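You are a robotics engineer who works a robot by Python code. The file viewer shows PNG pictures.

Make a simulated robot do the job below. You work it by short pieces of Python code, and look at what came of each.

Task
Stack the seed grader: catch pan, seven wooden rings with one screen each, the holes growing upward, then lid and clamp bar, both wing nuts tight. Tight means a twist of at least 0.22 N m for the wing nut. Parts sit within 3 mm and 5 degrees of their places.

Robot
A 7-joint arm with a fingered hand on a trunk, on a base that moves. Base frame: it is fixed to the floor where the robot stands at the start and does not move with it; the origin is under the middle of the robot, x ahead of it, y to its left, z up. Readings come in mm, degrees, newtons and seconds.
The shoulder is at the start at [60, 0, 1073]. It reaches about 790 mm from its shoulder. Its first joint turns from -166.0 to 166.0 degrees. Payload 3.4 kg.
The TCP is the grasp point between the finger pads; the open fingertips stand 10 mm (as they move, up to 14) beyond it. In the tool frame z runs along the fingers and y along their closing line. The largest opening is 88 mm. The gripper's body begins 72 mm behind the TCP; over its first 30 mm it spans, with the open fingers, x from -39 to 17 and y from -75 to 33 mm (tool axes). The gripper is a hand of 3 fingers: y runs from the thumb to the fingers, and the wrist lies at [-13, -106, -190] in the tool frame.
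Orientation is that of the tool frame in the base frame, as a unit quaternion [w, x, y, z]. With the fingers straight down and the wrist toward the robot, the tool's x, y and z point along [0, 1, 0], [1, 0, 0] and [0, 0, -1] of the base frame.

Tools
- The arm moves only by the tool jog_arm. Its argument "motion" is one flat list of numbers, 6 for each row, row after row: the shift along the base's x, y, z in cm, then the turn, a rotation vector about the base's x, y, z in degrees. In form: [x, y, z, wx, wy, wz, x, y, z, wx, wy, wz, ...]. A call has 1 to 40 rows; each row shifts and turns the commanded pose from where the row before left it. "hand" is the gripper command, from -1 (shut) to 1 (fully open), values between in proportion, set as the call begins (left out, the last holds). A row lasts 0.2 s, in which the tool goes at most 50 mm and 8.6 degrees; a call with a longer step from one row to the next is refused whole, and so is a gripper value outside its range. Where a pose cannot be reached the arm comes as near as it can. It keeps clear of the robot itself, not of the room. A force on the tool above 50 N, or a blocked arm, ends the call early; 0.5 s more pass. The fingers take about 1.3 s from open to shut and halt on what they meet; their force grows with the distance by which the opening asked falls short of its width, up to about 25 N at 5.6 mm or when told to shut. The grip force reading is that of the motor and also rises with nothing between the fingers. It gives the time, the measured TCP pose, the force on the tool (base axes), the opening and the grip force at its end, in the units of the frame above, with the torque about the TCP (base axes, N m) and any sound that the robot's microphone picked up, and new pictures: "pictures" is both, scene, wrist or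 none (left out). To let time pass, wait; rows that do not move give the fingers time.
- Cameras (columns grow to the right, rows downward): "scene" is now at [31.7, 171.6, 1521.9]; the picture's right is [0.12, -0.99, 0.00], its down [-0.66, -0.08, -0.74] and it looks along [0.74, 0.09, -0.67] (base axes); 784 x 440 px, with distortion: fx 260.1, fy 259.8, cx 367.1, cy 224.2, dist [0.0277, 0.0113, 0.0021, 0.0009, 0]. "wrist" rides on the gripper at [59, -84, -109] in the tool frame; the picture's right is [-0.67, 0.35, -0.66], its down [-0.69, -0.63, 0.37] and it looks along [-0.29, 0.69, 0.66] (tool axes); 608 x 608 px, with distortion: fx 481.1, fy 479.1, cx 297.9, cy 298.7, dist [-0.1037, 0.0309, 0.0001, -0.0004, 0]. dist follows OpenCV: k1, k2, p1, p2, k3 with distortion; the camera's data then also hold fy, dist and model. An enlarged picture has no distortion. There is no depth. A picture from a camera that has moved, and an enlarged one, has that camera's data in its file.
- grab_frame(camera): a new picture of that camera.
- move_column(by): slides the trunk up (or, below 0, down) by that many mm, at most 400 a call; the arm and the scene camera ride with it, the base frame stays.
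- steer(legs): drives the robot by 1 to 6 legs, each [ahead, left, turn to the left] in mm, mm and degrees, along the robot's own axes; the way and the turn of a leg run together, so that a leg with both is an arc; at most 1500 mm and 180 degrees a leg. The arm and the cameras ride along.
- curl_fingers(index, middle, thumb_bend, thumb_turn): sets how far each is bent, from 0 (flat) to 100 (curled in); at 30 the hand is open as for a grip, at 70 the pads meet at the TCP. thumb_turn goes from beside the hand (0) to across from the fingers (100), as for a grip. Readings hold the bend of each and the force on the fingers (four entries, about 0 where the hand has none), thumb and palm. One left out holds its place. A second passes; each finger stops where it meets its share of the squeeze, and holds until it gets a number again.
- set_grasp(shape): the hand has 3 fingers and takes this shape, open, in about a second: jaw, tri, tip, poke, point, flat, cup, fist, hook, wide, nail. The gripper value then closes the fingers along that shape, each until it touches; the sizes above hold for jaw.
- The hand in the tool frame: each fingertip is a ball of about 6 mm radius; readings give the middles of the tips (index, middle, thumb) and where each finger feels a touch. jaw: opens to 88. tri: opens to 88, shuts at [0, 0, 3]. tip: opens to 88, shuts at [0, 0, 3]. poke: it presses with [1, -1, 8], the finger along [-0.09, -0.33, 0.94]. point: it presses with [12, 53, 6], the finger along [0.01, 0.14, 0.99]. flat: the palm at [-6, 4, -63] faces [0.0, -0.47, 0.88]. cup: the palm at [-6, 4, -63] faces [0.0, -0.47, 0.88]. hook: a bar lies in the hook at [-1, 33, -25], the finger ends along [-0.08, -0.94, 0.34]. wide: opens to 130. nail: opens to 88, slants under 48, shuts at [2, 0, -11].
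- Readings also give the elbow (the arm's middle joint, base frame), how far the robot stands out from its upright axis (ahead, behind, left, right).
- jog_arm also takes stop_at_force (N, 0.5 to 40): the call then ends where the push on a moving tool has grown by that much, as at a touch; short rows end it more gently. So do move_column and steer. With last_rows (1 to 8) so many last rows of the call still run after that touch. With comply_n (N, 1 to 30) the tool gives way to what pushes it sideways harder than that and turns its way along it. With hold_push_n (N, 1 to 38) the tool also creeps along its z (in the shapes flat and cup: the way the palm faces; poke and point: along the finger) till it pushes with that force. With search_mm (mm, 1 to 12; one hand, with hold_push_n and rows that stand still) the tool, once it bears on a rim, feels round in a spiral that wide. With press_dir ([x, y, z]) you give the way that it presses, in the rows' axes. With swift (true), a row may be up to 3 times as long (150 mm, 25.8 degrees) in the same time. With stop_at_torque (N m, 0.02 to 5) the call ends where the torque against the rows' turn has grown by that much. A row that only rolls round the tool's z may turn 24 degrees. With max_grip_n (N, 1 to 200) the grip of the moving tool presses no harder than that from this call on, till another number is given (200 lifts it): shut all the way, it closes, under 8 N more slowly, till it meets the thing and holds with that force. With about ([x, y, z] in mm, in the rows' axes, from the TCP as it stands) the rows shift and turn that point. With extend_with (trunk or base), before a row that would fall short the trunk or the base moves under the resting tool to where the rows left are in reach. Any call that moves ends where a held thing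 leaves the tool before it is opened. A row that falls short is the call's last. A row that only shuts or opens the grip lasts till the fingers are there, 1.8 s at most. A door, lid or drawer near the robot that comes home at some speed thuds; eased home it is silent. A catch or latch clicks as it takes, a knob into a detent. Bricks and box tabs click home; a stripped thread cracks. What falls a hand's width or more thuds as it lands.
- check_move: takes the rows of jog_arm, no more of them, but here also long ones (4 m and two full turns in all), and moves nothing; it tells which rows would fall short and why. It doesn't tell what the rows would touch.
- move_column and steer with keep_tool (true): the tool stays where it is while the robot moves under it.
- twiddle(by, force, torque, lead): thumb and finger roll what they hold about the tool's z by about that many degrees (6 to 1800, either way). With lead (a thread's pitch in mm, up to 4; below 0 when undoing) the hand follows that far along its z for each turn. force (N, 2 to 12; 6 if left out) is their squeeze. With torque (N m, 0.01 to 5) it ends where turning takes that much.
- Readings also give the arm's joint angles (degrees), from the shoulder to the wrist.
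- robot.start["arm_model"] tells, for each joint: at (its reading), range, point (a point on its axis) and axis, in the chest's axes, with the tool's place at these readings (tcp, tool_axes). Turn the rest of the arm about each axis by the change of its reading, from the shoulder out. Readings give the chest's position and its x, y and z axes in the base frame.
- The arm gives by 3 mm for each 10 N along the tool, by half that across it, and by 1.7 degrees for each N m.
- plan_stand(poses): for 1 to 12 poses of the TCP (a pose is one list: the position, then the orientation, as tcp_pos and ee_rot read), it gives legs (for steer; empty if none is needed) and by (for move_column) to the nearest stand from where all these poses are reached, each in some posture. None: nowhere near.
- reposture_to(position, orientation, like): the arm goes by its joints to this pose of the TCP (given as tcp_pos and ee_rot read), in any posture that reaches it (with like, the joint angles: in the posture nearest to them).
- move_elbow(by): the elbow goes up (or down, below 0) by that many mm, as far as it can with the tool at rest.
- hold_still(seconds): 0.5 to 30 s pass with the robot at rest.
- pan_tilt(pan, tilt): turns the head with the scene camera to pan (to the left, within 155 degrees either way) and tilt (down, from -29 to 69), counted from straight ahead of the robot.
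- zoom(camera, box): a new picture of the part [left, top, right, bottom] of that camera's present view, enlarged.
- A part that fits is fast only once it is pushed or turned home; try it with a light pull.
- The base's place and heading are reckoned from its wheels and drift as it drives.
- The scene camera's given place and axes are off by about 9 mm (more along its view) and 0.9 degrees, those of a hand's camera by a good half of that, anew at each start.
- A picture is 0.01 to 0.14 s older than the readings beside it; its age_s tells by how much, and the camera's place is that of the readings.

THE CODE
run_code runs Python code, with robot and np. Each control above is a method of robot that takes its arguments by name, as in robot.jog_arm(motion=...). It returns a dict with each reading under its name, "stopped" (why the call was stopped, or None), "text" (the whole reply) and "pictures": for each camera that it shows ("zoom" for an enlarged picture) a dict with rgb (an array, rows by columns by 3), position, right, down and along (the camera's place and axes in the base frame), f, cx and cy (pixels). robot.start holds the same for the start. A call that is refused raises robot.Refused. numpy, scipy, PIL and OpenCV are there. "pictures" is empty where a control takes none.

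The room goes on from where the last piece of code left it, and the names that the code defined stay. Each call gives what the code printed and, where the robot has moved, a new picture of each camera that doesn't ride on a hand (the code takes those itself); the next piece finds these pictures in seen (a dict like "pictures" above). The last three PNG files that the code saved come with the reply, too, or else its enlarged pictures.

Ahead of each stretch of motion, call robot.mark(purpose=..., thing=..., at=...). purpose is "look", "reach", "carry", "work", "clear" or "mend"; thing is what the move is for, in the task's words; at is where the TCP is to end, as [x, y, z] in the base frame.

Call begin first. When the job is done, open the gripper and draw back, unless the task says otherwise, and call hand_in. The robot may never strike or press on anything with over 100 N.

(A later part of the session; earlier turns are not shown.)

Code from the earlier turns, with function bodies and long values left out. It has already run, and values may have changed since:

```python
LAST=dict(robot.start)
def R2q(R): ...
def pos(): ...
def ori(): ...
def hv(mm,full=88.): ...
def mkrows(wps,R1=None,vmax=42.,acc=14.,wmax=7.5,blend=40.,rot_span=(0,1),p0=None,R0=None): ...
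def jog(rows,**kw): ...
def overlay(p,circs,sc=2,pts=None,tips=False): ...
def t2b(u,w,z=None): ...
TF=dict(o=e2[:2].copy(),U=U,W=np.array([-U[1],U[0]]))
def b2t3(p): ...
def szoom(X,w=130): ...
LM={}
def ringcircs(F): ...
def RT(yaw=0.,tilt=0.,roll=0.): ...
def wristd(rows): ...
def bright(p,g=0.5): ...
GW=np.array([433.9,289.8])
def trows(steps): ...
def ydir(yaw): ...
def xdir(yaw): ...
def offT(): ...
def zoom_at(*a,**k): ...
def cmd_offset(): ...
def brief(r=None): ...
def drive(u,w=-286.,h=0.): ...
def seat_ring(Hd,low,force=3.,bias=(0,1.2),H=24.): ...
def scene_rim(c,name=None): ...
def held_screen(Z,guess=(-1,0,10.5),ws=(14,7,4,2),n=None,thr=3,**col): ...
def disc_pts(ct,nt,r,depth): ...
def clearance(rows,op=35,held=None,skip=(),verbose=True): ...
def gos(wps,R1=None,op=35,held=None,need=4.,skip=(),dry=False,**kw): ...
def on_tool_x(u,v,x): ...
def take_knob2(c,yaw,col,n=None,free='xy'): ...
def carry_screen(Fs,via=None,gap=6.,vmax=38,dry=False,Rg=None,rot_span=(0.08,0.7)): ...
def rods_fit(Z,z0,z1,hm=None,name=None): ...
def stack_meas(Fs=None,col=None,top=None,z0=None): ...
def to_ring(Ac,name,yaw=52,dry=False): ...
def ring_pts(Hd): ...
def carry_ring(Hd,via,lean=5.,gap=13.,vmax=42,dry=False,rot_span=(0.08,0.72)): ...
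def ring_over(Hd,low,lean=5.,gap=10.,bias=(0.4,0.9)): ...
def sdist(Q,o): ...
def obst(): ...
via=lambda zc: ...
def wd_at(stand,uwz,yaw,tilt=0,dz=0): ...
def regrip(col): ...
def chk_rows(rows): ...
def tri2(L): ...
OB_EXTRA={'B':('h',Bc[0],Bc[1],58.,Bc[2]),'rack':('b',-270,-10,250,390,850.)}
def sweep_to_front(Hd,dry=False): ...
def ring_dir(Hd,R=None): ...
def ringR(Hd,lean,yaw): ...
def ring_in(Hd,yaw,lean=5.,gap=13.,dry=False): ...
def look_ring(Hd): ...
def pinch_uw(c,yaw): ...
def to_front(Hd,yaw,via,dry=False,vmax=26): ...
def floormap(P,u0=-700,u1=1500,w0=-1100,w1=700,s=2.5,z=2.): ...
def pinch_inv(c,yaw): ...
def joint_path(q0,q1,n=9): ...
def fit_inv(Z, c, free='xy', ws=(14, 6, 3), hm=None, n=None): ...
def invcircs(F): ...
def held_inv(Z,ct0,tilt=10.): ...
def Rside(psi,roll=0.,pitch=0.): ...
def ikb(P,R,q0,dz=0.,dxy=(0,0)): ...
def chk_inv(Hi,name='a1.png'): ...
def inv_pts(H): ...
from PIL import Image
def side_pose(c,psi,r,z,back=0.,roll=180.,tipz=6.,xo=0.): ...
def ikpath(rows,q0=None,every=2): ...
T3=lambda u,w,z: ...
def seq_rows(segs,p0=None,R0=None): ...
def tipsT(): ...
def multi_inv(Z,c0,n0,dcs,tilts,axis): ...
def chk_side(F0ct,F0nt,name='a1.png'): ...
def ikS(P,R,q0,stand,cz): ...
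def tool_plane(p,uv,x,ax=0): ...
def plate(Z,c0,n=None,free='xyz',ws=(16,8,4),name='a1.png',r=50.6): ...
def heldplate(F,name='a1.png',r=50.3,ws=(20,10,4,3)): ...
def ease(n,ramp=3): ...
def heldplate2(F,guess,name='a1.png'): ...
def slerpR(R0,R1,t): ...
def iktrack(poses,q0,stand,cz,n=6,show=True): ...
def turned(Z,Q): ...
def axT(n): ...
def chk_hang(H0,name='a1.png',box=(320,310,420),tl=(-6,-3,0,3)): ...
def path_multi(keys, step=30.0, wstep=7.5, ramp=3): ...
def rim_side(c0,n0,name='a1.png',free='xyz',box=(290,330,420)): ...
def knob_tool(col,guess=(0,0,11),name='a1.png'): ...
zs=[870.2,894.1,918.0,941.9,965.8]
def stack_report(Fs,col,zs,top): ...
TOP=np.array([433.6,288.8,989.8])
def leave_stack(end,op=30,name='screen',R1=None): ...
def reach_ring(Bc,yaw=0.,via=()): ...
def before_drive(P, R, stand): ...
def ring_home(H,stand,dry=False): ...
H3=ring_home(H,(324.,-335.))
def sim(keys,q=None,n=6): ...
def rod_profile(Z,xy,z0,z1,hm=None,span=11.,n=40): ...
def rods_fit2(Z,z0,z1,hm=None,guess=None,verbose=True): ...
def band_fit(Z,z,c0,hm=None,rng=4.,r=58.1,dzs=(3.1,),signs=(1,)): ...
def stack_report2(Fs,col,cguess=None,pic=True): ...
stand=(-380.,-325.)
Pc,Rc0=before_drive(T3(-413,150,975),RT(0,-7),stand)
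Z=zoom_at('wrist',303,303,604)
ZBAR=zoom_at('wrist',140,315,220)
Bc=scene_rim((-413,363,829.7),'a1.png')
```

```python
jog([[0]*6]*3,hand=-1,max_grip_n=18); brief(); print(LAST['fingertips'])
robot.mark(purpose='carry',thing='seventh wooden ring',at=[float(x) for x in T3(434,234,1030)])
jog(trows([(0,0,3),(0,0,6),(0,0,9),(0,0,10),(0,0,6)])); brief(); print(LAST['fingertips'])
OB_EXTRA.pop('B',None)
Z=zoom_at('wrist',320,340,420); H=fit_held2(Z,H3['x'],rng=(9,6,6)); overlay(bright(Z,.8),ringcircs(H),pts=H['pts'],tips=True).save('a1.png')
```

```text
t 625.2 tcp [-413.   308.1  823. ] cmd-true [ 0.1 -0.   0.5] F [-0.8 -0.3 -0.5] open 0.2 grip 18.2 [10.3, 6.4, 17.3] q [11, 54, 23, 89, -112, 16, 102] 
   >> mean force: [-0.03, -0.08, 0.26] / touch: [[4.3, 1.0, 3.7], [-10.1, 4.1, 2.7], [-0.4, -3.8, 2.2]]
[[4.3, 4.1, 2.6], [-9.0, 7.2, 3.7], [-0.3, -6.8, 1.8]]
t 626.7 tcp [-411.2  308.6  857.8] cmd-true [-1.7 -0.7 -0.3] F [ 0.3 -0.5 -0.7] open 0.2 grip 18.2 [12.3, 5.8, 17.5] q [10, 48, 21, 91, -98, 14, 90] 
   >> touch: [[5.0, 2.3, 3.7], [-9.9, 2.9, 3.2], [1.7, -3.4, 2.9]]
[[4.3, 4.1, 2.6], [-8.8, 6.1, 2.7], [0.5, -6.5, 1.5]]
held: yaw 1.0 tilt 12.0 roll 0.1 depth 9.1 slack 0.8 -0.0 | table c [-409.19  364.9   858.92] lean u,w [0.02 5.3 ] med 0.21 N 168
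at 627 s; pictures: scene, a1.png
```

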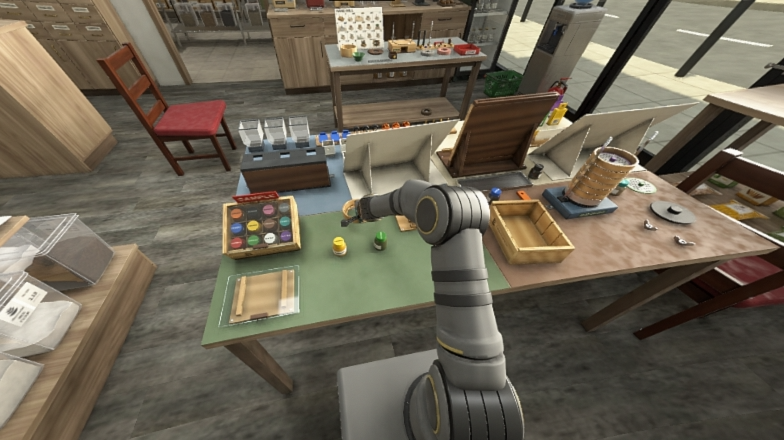

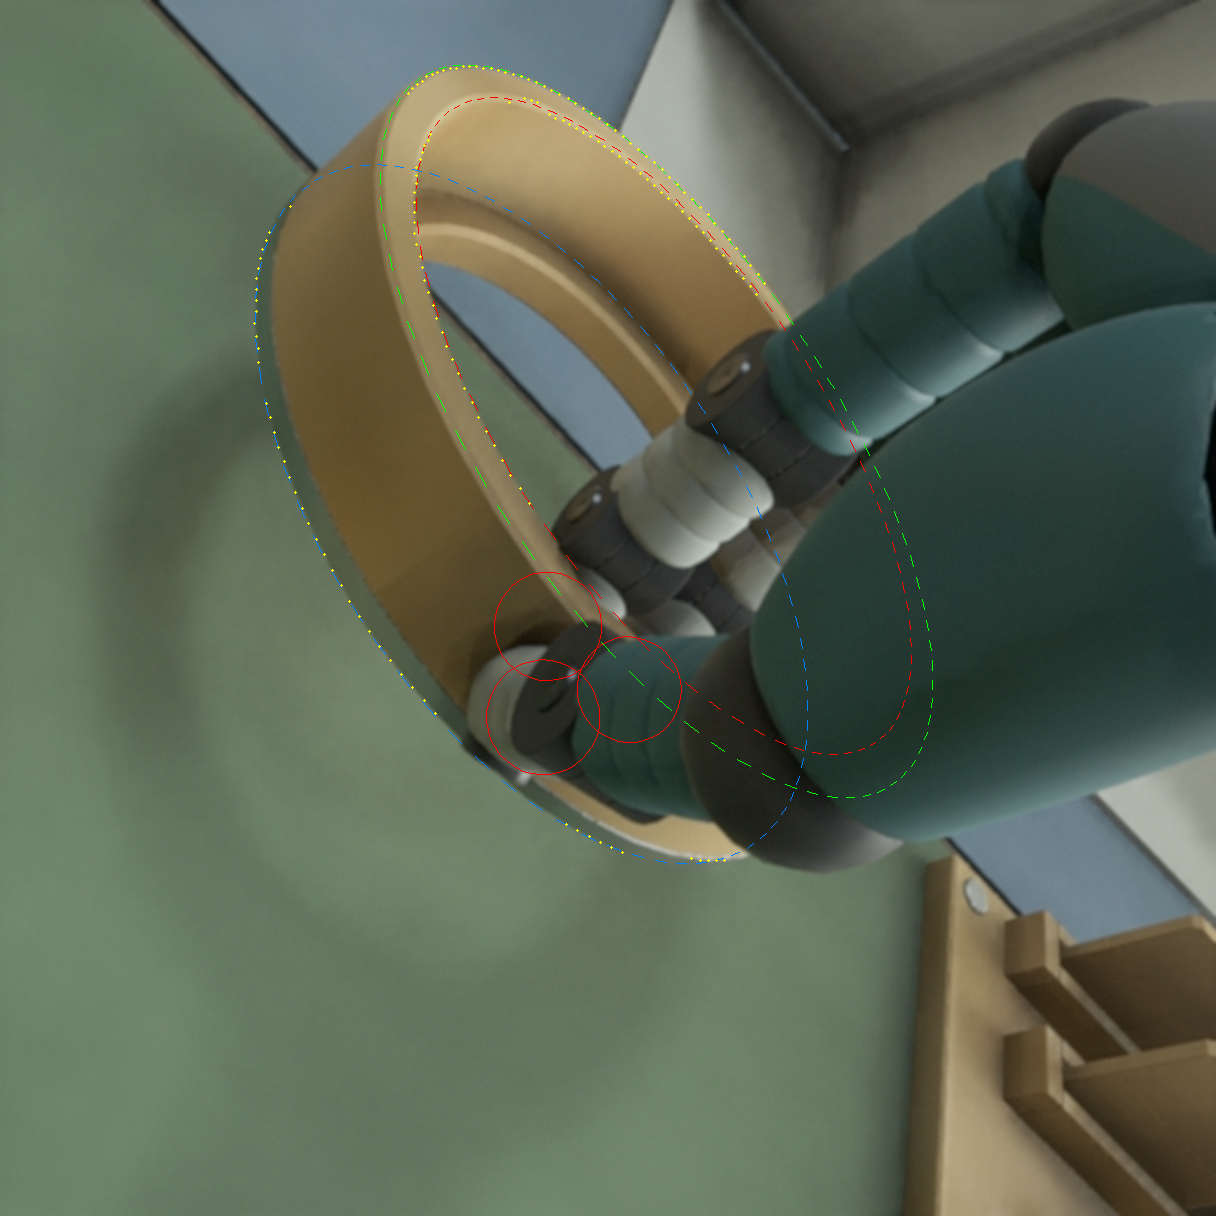

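```python
stand=(440.,-280.)
R1=ringR(H,3.,0.); Pf=t2b(GW[0],172,TOP[2]+55)-R1@H['ct']; Pc,Rc_=before_drive(Pf,R1,stand); p=b2t3(pos()); c=b2t3(Pc); print(c)
rows=gos([T3(p[0]+0.1*(c[0]-p[0]),p[1]-10,max(p[2]+30,925)),Pc],Rc_,op=4,held=ring_pts(H),need=8,vmax=28,acc=5,blend=30,dry=True)
ikpath(rows,every=2)
for nm,P,R in [('screen7',T3(751,339,812),RT(-45)),('lid',T3(717,184,820),RT(-30)),('bar',T3(262,299,810),RT(-90))]:
    Pq,Rq=before_drive(P,R,(440,-265)); print(nm,robot.plan_stand(poses=[[*map(float,Pq),*map(float,R2q(Rq))]])['text'][:200])
```

```text
[-358.26   71.14 1065.36]
clearance (18 rows): table 24.3 (row 0, pt 142)
every row is in reach
wrist distance 258.0 452.0
0 [-413.  307.  861.] [8, 47, 19, 91, -96, 14, 89] err 0.1 wrist [-400.  180. 1037.] elbow [-332.  -55. 1232.]
2 [-410.  305.  881.] [7, 43, 17, 92, -87, 12, 82] err 0.1 wrist [-398.  177. 1057.] elbow [-337.  -65. 1245.]
4 [-406.  295.  919.] [11, 37, 21, 96, -75, 14, 69] err 0.1 wrist [-394.  166. 1094.] elbow [-329.  -86. 1267.]
6 [-397.  256.  951.] [14, 26, 23, 107, -71, 12, 67] err 0.1 wrist [-385.  126. 1126.] elbow [-330. -127. 1300.]
8 [-388.  212.  978.] [22, 14, 28, 118, -61, 10, 60] err 0.0 wrist [-376.   81. 1152.] elbow [-333. -176. 1324.]
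10 [-379.  168. 1006.] [41, 0, 44, 127, -18, 8, 20] err 0.0 wrist [-367.   36. 1178.] elbow [-354. -232. 1339.]
12 [-369.  124. 1033.] [24, -14, 23, 135, 21, 13, -17] err 0.0 wrist [-358.   -9. 1204.] elbow [-378. -290. 1339.]
14 [-362.   91. 1053.] [20, -24, 17, 139, 24, 19, -21] err 0.0 wrist [-351.  -43. 1224.] elbow [-388. -334. 1331.]
16 [-359.   74. 1064.] [19, -29, 14, 141, 25, 23, -22] err 0.0 wrist [-348.  -61. 1234.] elbow [-393. -357. 1323.]
17 [-358.   71. 1065.] [19, -30, 14, 141, 24, 23, -22] err 0.0 wrist [-347.  -63. 1236.] elbow [-394. -360. 1321.]
screen7 legs: [[75.0, -75.0, 0.0]]
by: 0.0
lid legs: []
by: 0.0
bar legs: [[150.0, 0.0, 0.0]]
by: 0.0
at 627 s; pictures: scene
```

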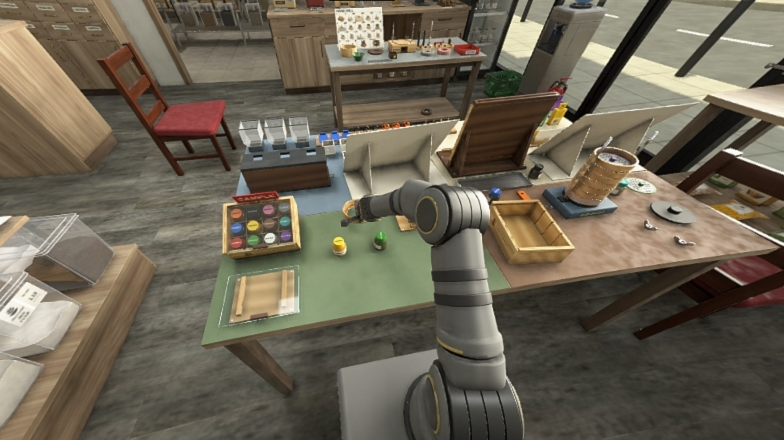

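```python
for st in [(440,-265),(460,-280),(480,-280)]:
  for nm,P,R in [('screen7',T3(751,339,811),RT(-30)),('screen7',T3(751,339,811),RT(-45))]:
    Pq,Rq=before_drive(P,R,st); rows=seq_rows([(Pq+[0,0,80],Rq,6),(Pq,Rq,2)]); print(st,nm,chk_rows(rows).split('\n')[0][:200],wristd(rows)[-1])
```

```text
(440, -265) screen7 every row is in reach 530.0
(440, -265) screen7 every row is in reach 531.0
(460, -280) screen7 every row is in reach 533.0
(460, -280) screen7 every row is in reach 535.0
(480, -280) screen7 every row is in reach 524.0
(480, -280) screen7 every row is in reach 527.0
at 627 s; pictures: scene
```

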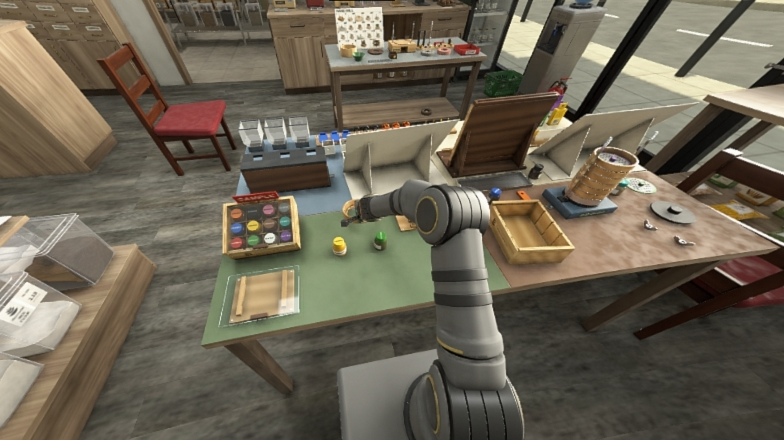

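```python
print(LAST['stands out'])
stand=(455.,-290.)
H3=ring_home(H,stand)
```

```text
[672.0, 276.0, 273.0, 273.0]
clearance (18 rows): table 24.3 (row 0, pt 142)
t 630.9 tcp [-374.5   72.8 1065.8] cmd-true [ 1.5  0.9 -0.2] F [ 0.9 -0.1 -1. ] open 0.5 grip 17.9 [11.8, 6.2, 17.7] q [23, -31, 20, 141, 28, 24, -22] 
   >> touch: [[4.4, 1.1, 3.4], [-9.5, 2.7, 2.7], [-0.2, -3.2, 2.7]]
[[4.3, 4.1, 2.6], [-8.0, 6.9, 3.0], [0.0, -7.7, 2.6]]
held: yaw -0.2 tilt 12.8 roll -0.3 depth 9.3 slack 0.8 0.0 | table c [-373.12  129.01 1068.89] lean u,w [-0.22  3.49] med 0.23 N 188
[[38.9, -809.1, 0.59]]
t 635.3 tcp [ 447.7  110.9 1065.4] cmd-true [ 0.1  1.7 -0.7] F [-0.  -0.8 -0.9] open 0.5 grip 17.7 [12.0, 6.2, 17.7] q [23, -31, 20, 141, 28, 24, -23] 
   >> touch: [[4.9, 1.0, 3.3], [-8.5, 2.5, 2.4], [0.5, -3.5, 3.2]]
reloc: turn -0.54, shift at grader [16.39 -2.07] inliers 6/6 oregano(0.3,0.1) turmeric(0.4,0.0) salt(0.2,-0.0) k1(-0.1,-0.2) boxc(-0.1,0.0) basec(-0.6,-0.0)
robot in table frame [ 459.62 -286.59] heading 0.3
[[4.3, 4.1, 2.6], [-8.0, 6.9, 3.0], [0.0, -7.7, 2.6]]
held: yaw -0.5 tilt 12.7 roll -0.2 depth 9.6 slack 0.3 0.0 | table c [ 433.14  168.69 1068.91] lean u,w [-0.23  3.41] med 0.10 N 159
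at 635 s; pictures: scene, a1.png, a2.png
```

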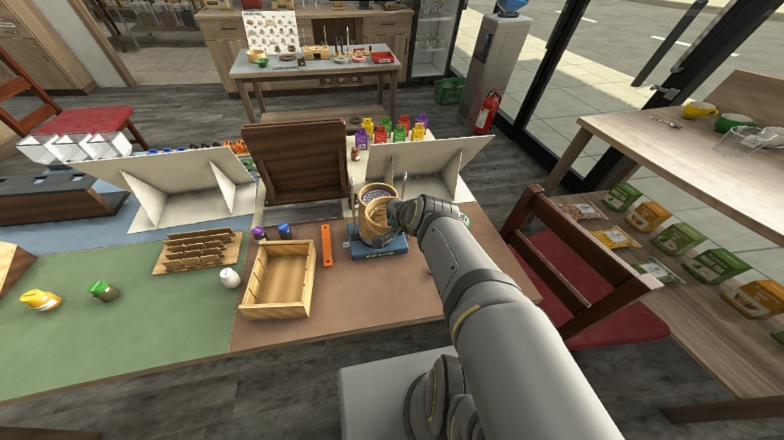

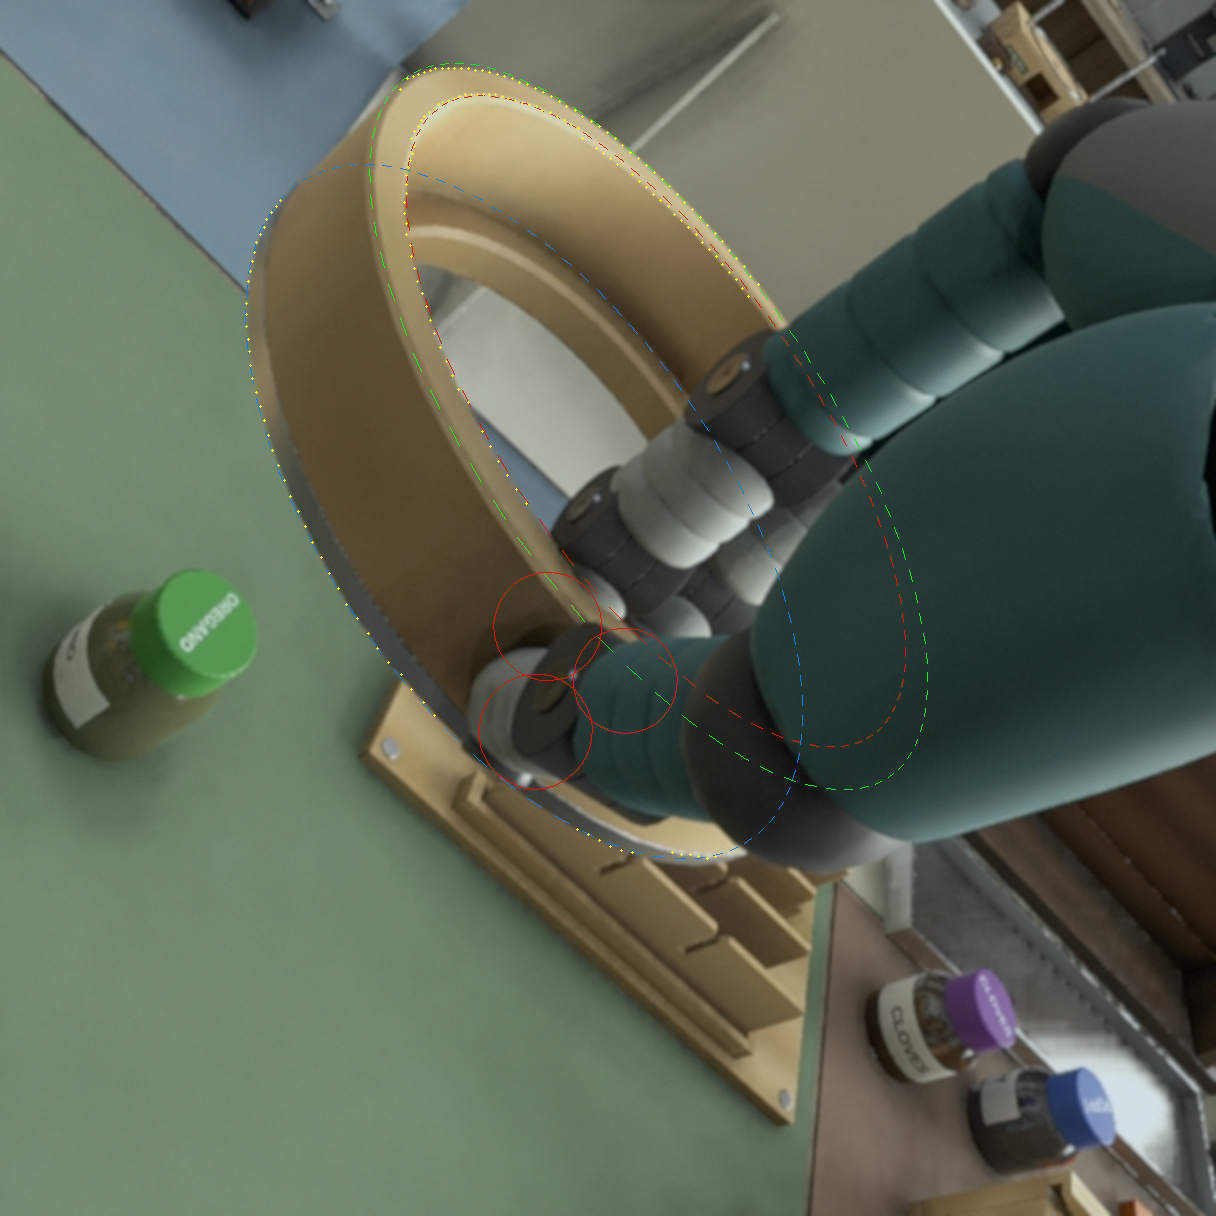

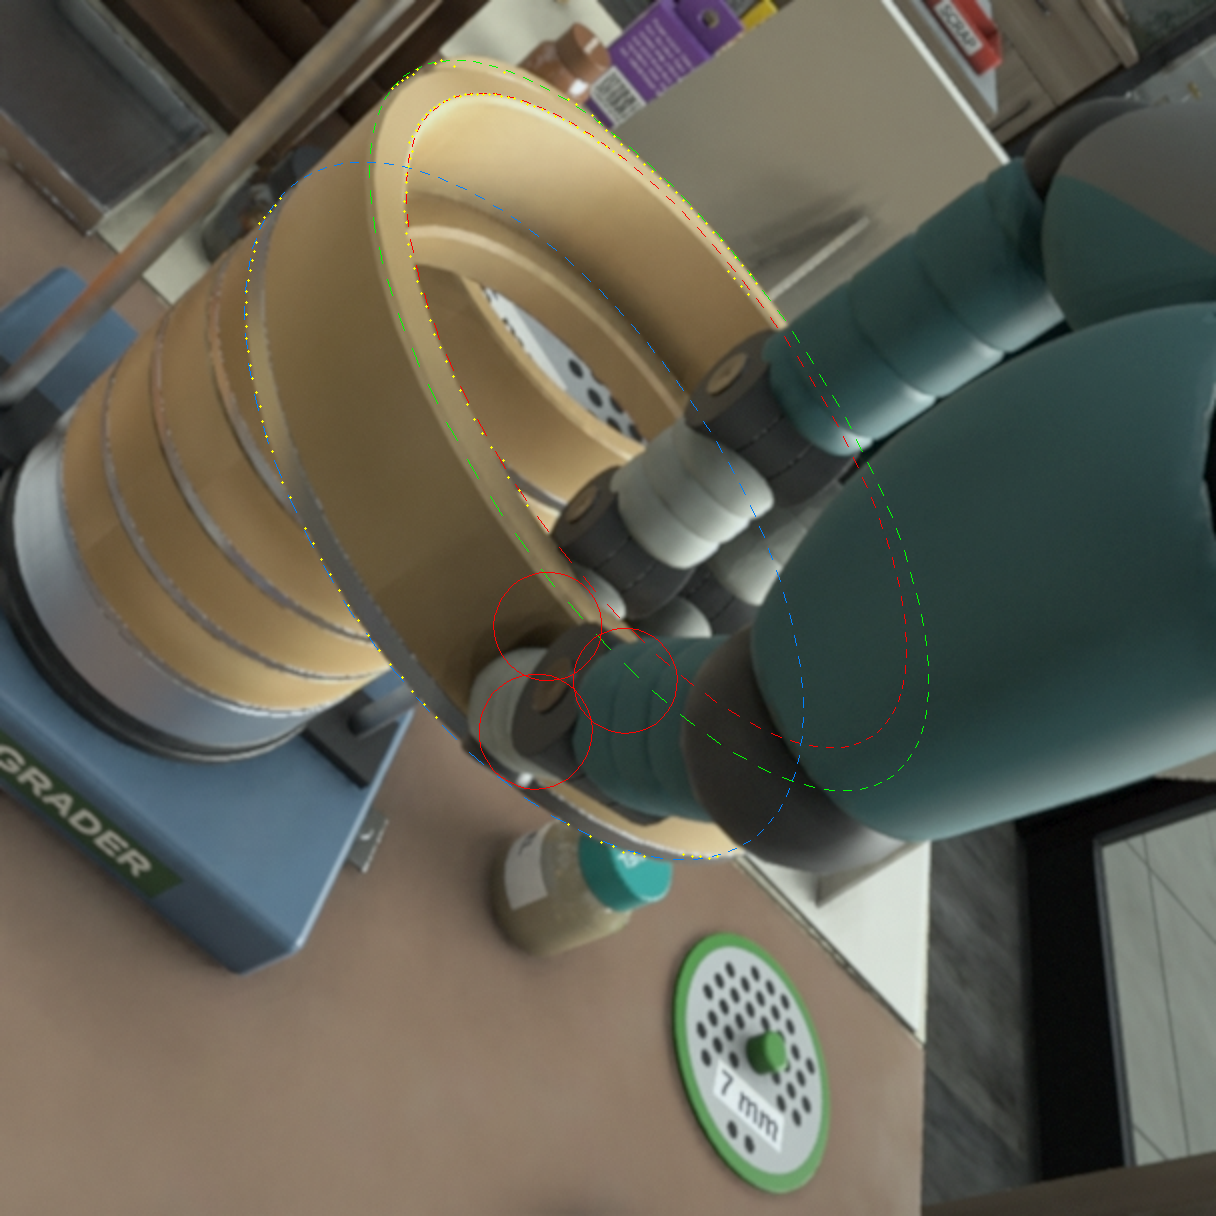

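```python
robot.mark(purpose='carry', thing='seventh wooden ring', at=[float(x) for x in t2b(434,234,1030)])
ring_in(H3,0.); brief()
H,Fb=look_ring(H3)
print(b2t3(H['c']),H['x'],b2t3(Fb['c']))
```

```text
clearance (10 rows): stack 8.8 (row 9, pt 142), rodR 11.5 (row 9, pt 61), rodL 12.1 (row 9, pt 43)
t 637.7 tcp [ 433.5  234.4 1053.7] cmd-true [0.2 0.5 0.1] F [ 0.1  0.3 -0.4] open 0.5 grip 17.8 [11.9, 6.3, 17.7] q [39, 1, 40, 116, -5, 18, 6] 
   >> touch: [[4.8, 1.5, 3.3], [-9.6, 3.7, 1.6], [-0.4, -3.3, 3.1]]
held: yaw -0.3 tilt 12.9 roll -0.4 depth 9.8 slack 0.1 0.0 | table c [ 434.25  289.97 1055.56] lean u,w [0.06 5.23] med 0.21 N 166
below [ 435.39  289.75 1013.7 ] med 0.07 inl 1.00 N 62
[ 434.25  289.97 1055.56] [-0.31 12.9  -0.37  9.75  0.06  0.  ] [ 435.39  289.75 1013.7 ]
at 638 s; pictures: scene, a1.png
```

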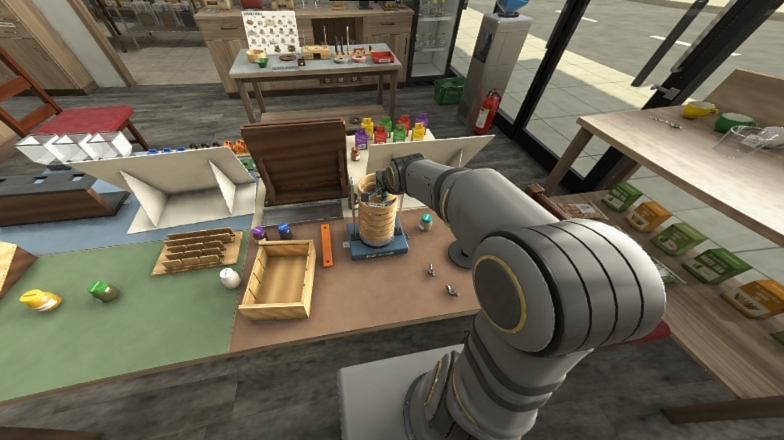

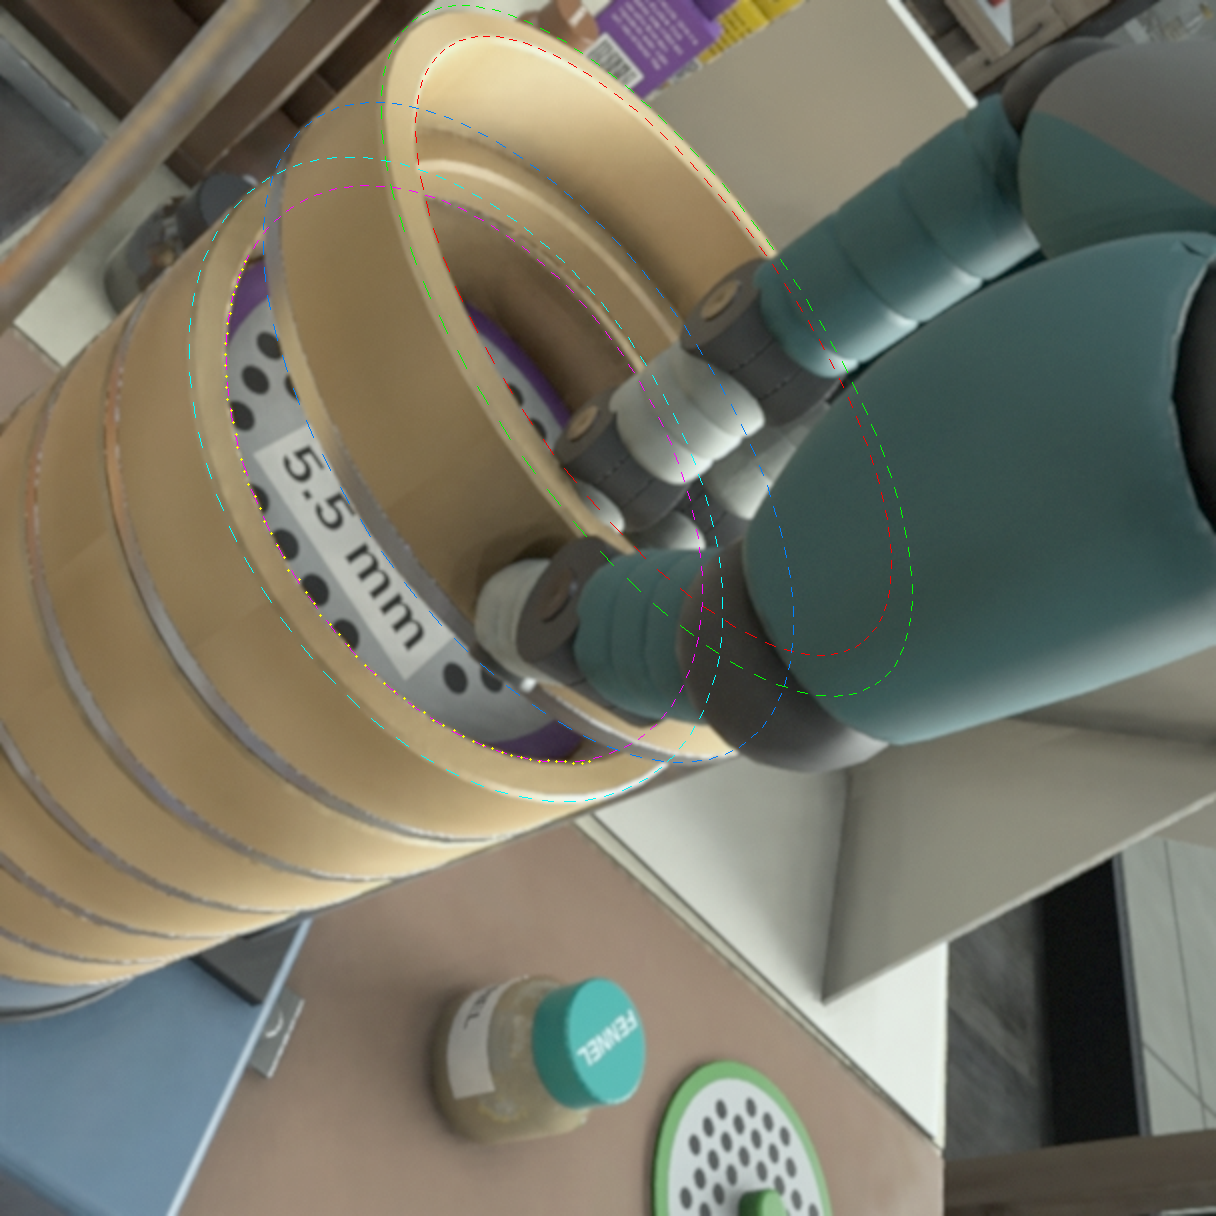

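```python
low=b2t3(Fb['c'])
H2=seat_ring(H,low,force=3.,bias=(-0.1,0.8))
```

```text
t 640.5 tcp [ 433.9  235.9 1029.7] cmd-true [0.7 0.1 0.3] F [ 0.  -1.1  1.5] open 0.6 grip 18.4 [11.7, 6.2, 18.0] q [36, 4, 38, 118, -13, 14, 13] | stopped
   >> touch: [[5.0, 0.7, 2.5], [-9.0, 3.4, 2.1], [-0.3, -4.7, 3.7]] / stopped in row 10
miss [-0.65  0.24 -1.14]
held: yaw 0.1 tilt 7.6 roll -0.5 depth 9.5 slack 0.0 -0.0 | table c [ 435.01  290.78 1036.48] lean u,w [ 0.01 -0.16] med 0.18 N 165
against its place [-0.38  1.03 -1.22]
at 641 s; pictures: scene, a2.png
```

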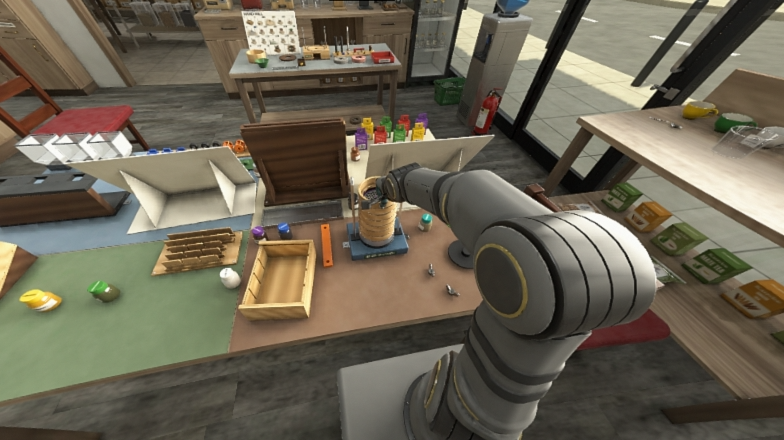

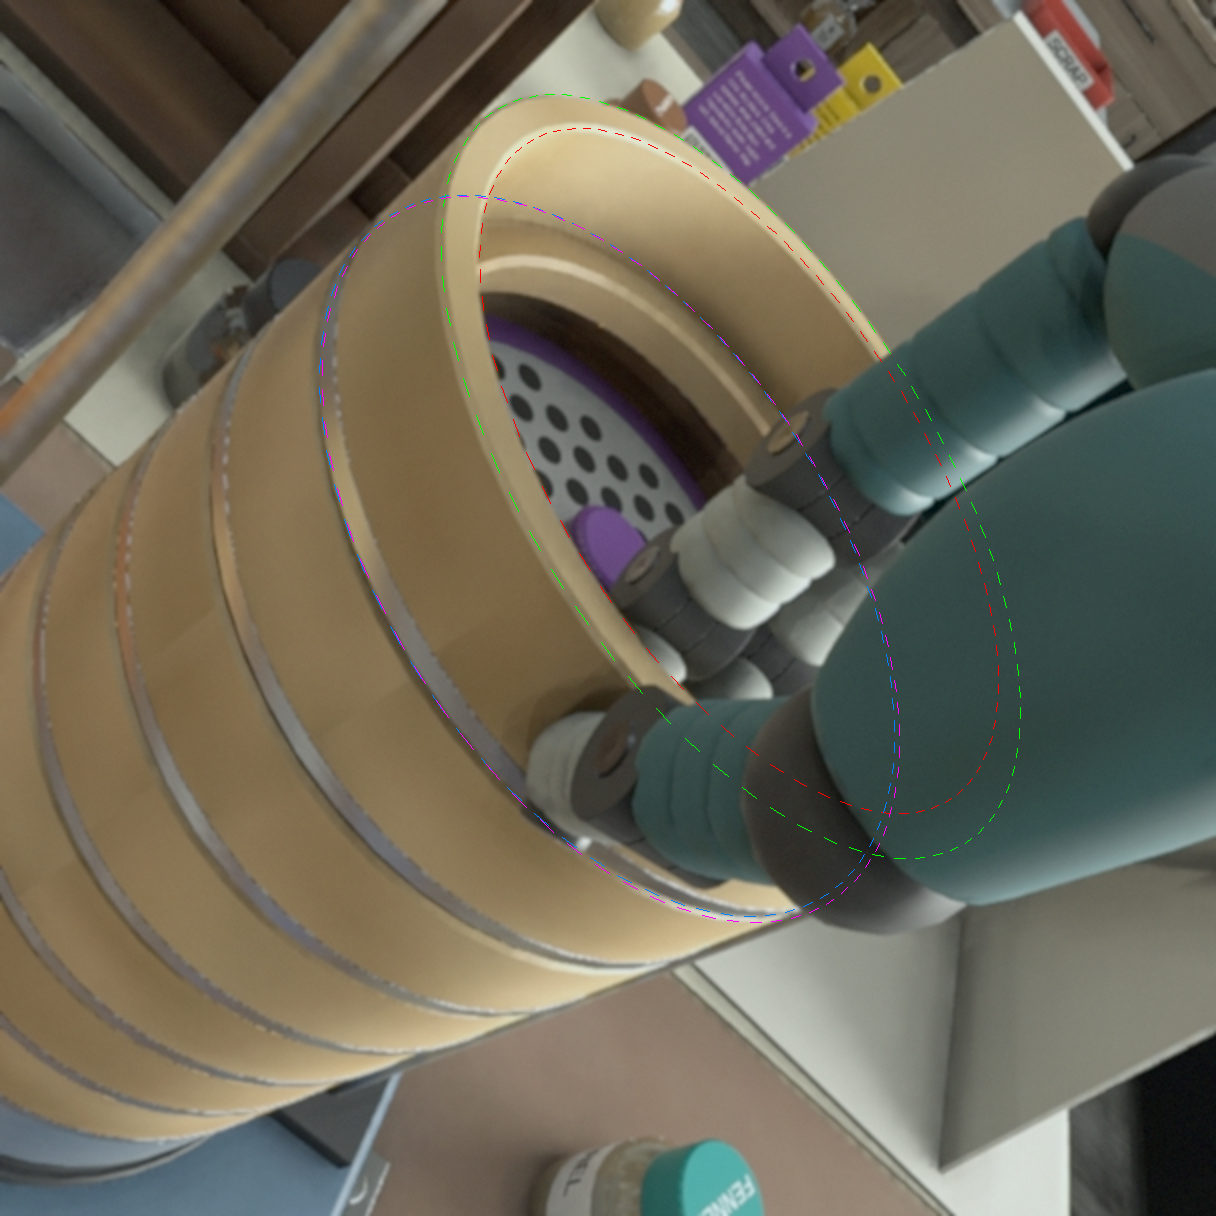

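```python
TOP[:]=[434.2,290.0,1037.5]; zs.append(1013.7)
OB_EXTRA['lid']=('c',717,184,58,824.)
p=b2t3(pos()); yaw=-32.
wps=[T3(p[0],p[1],TOP[2]+28),T3(p[0]+15,180,TOP[2]+31),T3(640,200,1000),T3(749,335,905),T3(751,339,862)]
rows=gos(wps,RT(yaw),op=32,skip=('stack',),vmax=42,acc=9,blend=[14,30,70,25],rot_span=(0.15,0.85),dry=True)
ikpath(rows,every=2); print(clearance(rows[3:],32,None,()) if False else '')
```

```text
clearance (17 rows): 
every row is in reach
wrist distance 320.0 529.0
0 [ 435.  236. 1036.] [37, 3, 39, 118, -11, 15, 11] err 0.0 wrist [ 449.  105. 1210.] elbow [ 465. -180. 1337.]
2 [ 437.  223. 1066.] [40, -4, 39, 118, 5, 20, -3] err 0.0 wrist [ 451.   92. 1240.] elbow [ 448. -204. 1340.]
4 [ 484.  184. 1056.] [37, -11, 27, 127, 24, 21, -22] err 0.0 wrist [ 491.   55. 1231.] elbow [ 434. -233. 1340.]
6 [ 559.  192. 1029.] [42, -2, 23, 123, 21, 18, -24] err 0.0 wrist [ 551.   68. 1208.] elbow [ 462. -201. 1340.]
8 [631. 209. 999.] [43, 10, 18, 115, 9, 16, -16] err 0.0 wrist [ 610.   93. 1181.] elbow [ 503. -161. 1329.]
10 [685. 255. 961.] [33, 26, 6, 99, -3, 16, 0] err 0.0 wrist [ 651.  148. 1147.] elbow [ 534. -100. 1297.]
12 [729. 310. 922.] [26, 45, -2, 76, -5, 23, 9] err 0.0 wrist [ 684.  214. 1112.] elbow [ 550.  -39. 1239.]
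14 [750. 337. 883.] [28, 57, -1, 61, -4, 25, 8] err 0.0 wrist [ 705.  241. 1072.] elbow [ 568.  -14. 1191.]
16 [751. 339. 862.] [28, 60, -1, 60, -4, 23, 8] err 0.0 wrist [ 706.  242. 1052.] elbow [ 570.   -9. 1178.]
at 641 s; pictures: scene
```

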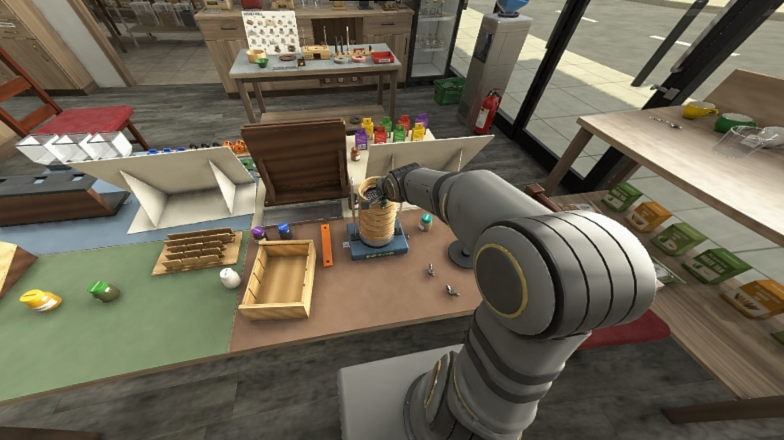

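```python
robot.mark(purpose='clear',thing='seventh wooden ring',at=[float(x) for x in T3(p[0]+15,180,TOP[2]+31)])
wps[-1]=T3(751,339,850)
rows=mkrows(wps,RT(yaw),p0=pos()+cmd_offset(),vmax=42,acc=9,blend=[14,30,70,25],rot_span=(0.15,0.85))
robot.mark(purpose='reach',thing='7 mm screen',at=[float(x) for x in T3(751,339,812)])
r=gos(wps,RT(yaw),op=32,skip=('stack',),vmax=42,acc=9,blend=[14,30,70,25],rot_span=(0.15,0.85),pre=3,hand=hv(32,130)); brief()
col=dict(chan=[-0.5,1,-0.5],sign=1)
Z=zoom_at('wrist',220,420,400); F=held_screen(Z,ori().T@(T3(751,339,802.4)-pos()),ws=(30,14,7,4,2),thr=2,**col); overlay(Z,[F],tips=True).save('a1.png')
Z=szoom(t2b(434,289,990),110); Image.fromarray(Z['rgb']).save('a2.png')
```

```text
clearance (17 rows): 
t 646.9 tcp [749.2 340.8 851.4] cmd-true [ 1.7 -1.9 -1.3] F [-0.1 -0.3  0.1] open 30.6 grip 0.1 [0.1, 0.0, 0.1] q [26, 63, -4, 58, 1, 23, 5] 
screen: tool [-4.73 -1.42 48.65] table [752.58 336.74 802.75] lean u,w [-0.03  0.17] med 0.00 inl 1.00 N 160
at 647 s; pictures: scene, a1.png, a2.png
```

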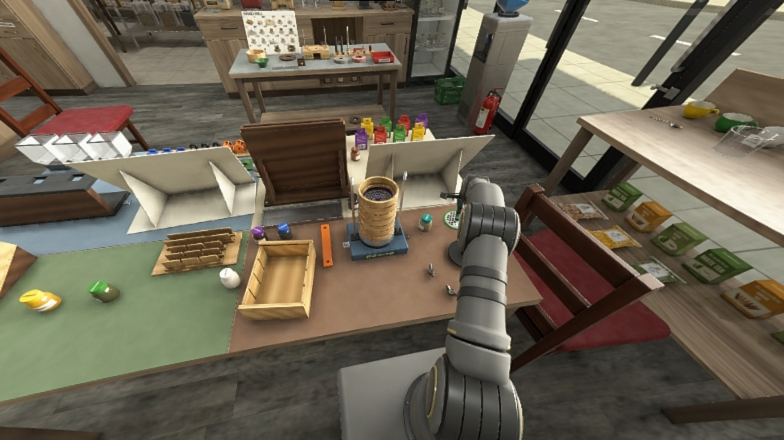

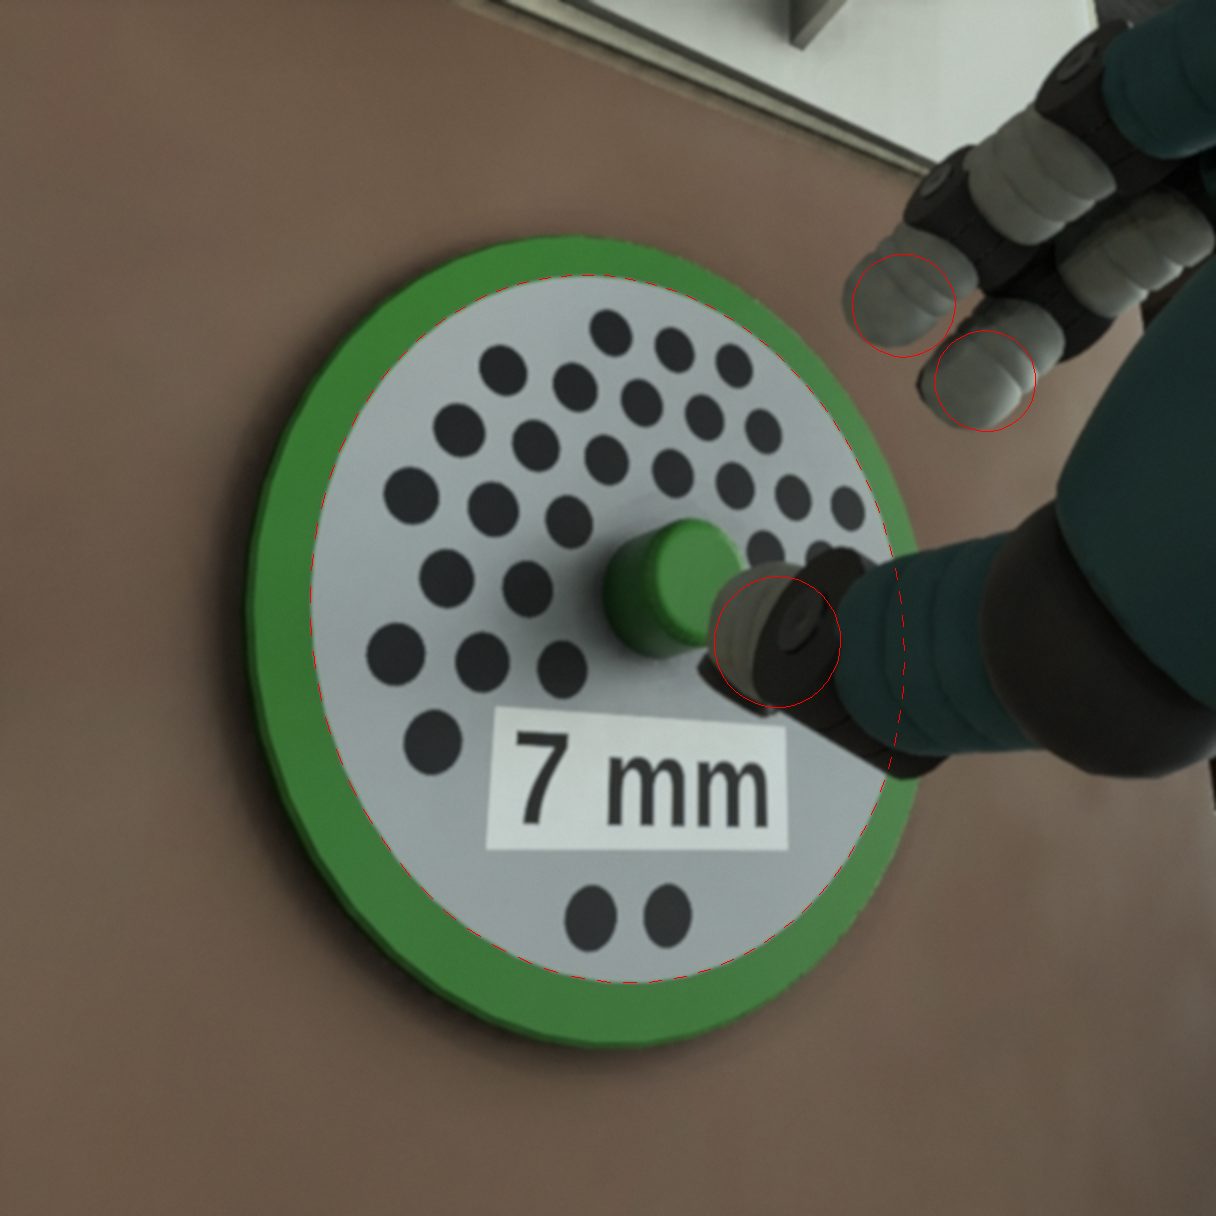

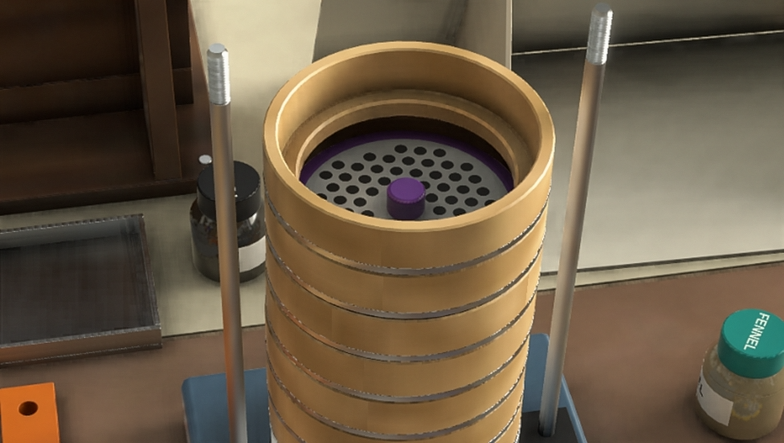

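```python
LM.pop('s7',None)
c=b2t3(F['c']); pu=c[:2]-0.5*xdir(yaw)-0.8*ydir(yaw)
r=gos([T3(*pu,834),T3(*pu,820.5)],RT(yaw),op=32,vmax=12,acc=5,blend=8,need=4); brief()
F=knob_tool(col,guess=ori().T@(t2b(*c)-pos()))
k=F['tool']; o=offT(); e=(k[0]-0.5)*xdir(yaw)+(k[1]-0.8)*ydir(yaw)-0.5*o[:2]; print(e)
assert np.linalg.norm(e)<4
jog(trows([(e[0]*.6,e[1]*.6,-2.2),(e[0]*.4,e[1]*.4,-2.2)]+[(0,0,-1.4)]*5+[(0,0,0.4)]),stop_at_force=2.2,last_rows=1); brief()
F=knob_tool(col,guess=(k[0],1,11))
```

```text
clearance (5 rows): table 8.5 (row 4, pt 16)
t 648.3 tcp [753.7 335.4 821.7] cmd-true [-0.9  0.6 -1.2] F [0.3 0.4 0.9] open 30.6 grip 0.2 [0.1, 0.1, 0.1] q [28, 65, -3, 58, 1, 19, 4] 
screen: tool [ 1.47  1.72 18.74] table [753.27 337.67 802.97] lean u,w [-0.11  0.06] med 0.00 inl 1.00 N 141
[0.12 1.  ]
t 650.3 tcp [752.7 335.9 813.3] cmd-true [ 0.   0.8 -0.6] F [-0.3  0.5 -0.1] open 31.0 grip 0.0 [0.0, 0.1, 0.1] q [27, 67, -3, 57, 1, 19, 4] | stopped
   >> stopped in row 8
screen: tool [ 0.66  0.84 10.85] table [752.59 337.01 802.44] lean u,w [-0.09 -0.01] med 0.01 inl 1.00 N 135
at 650 s; pictures: scene, a1.png
```

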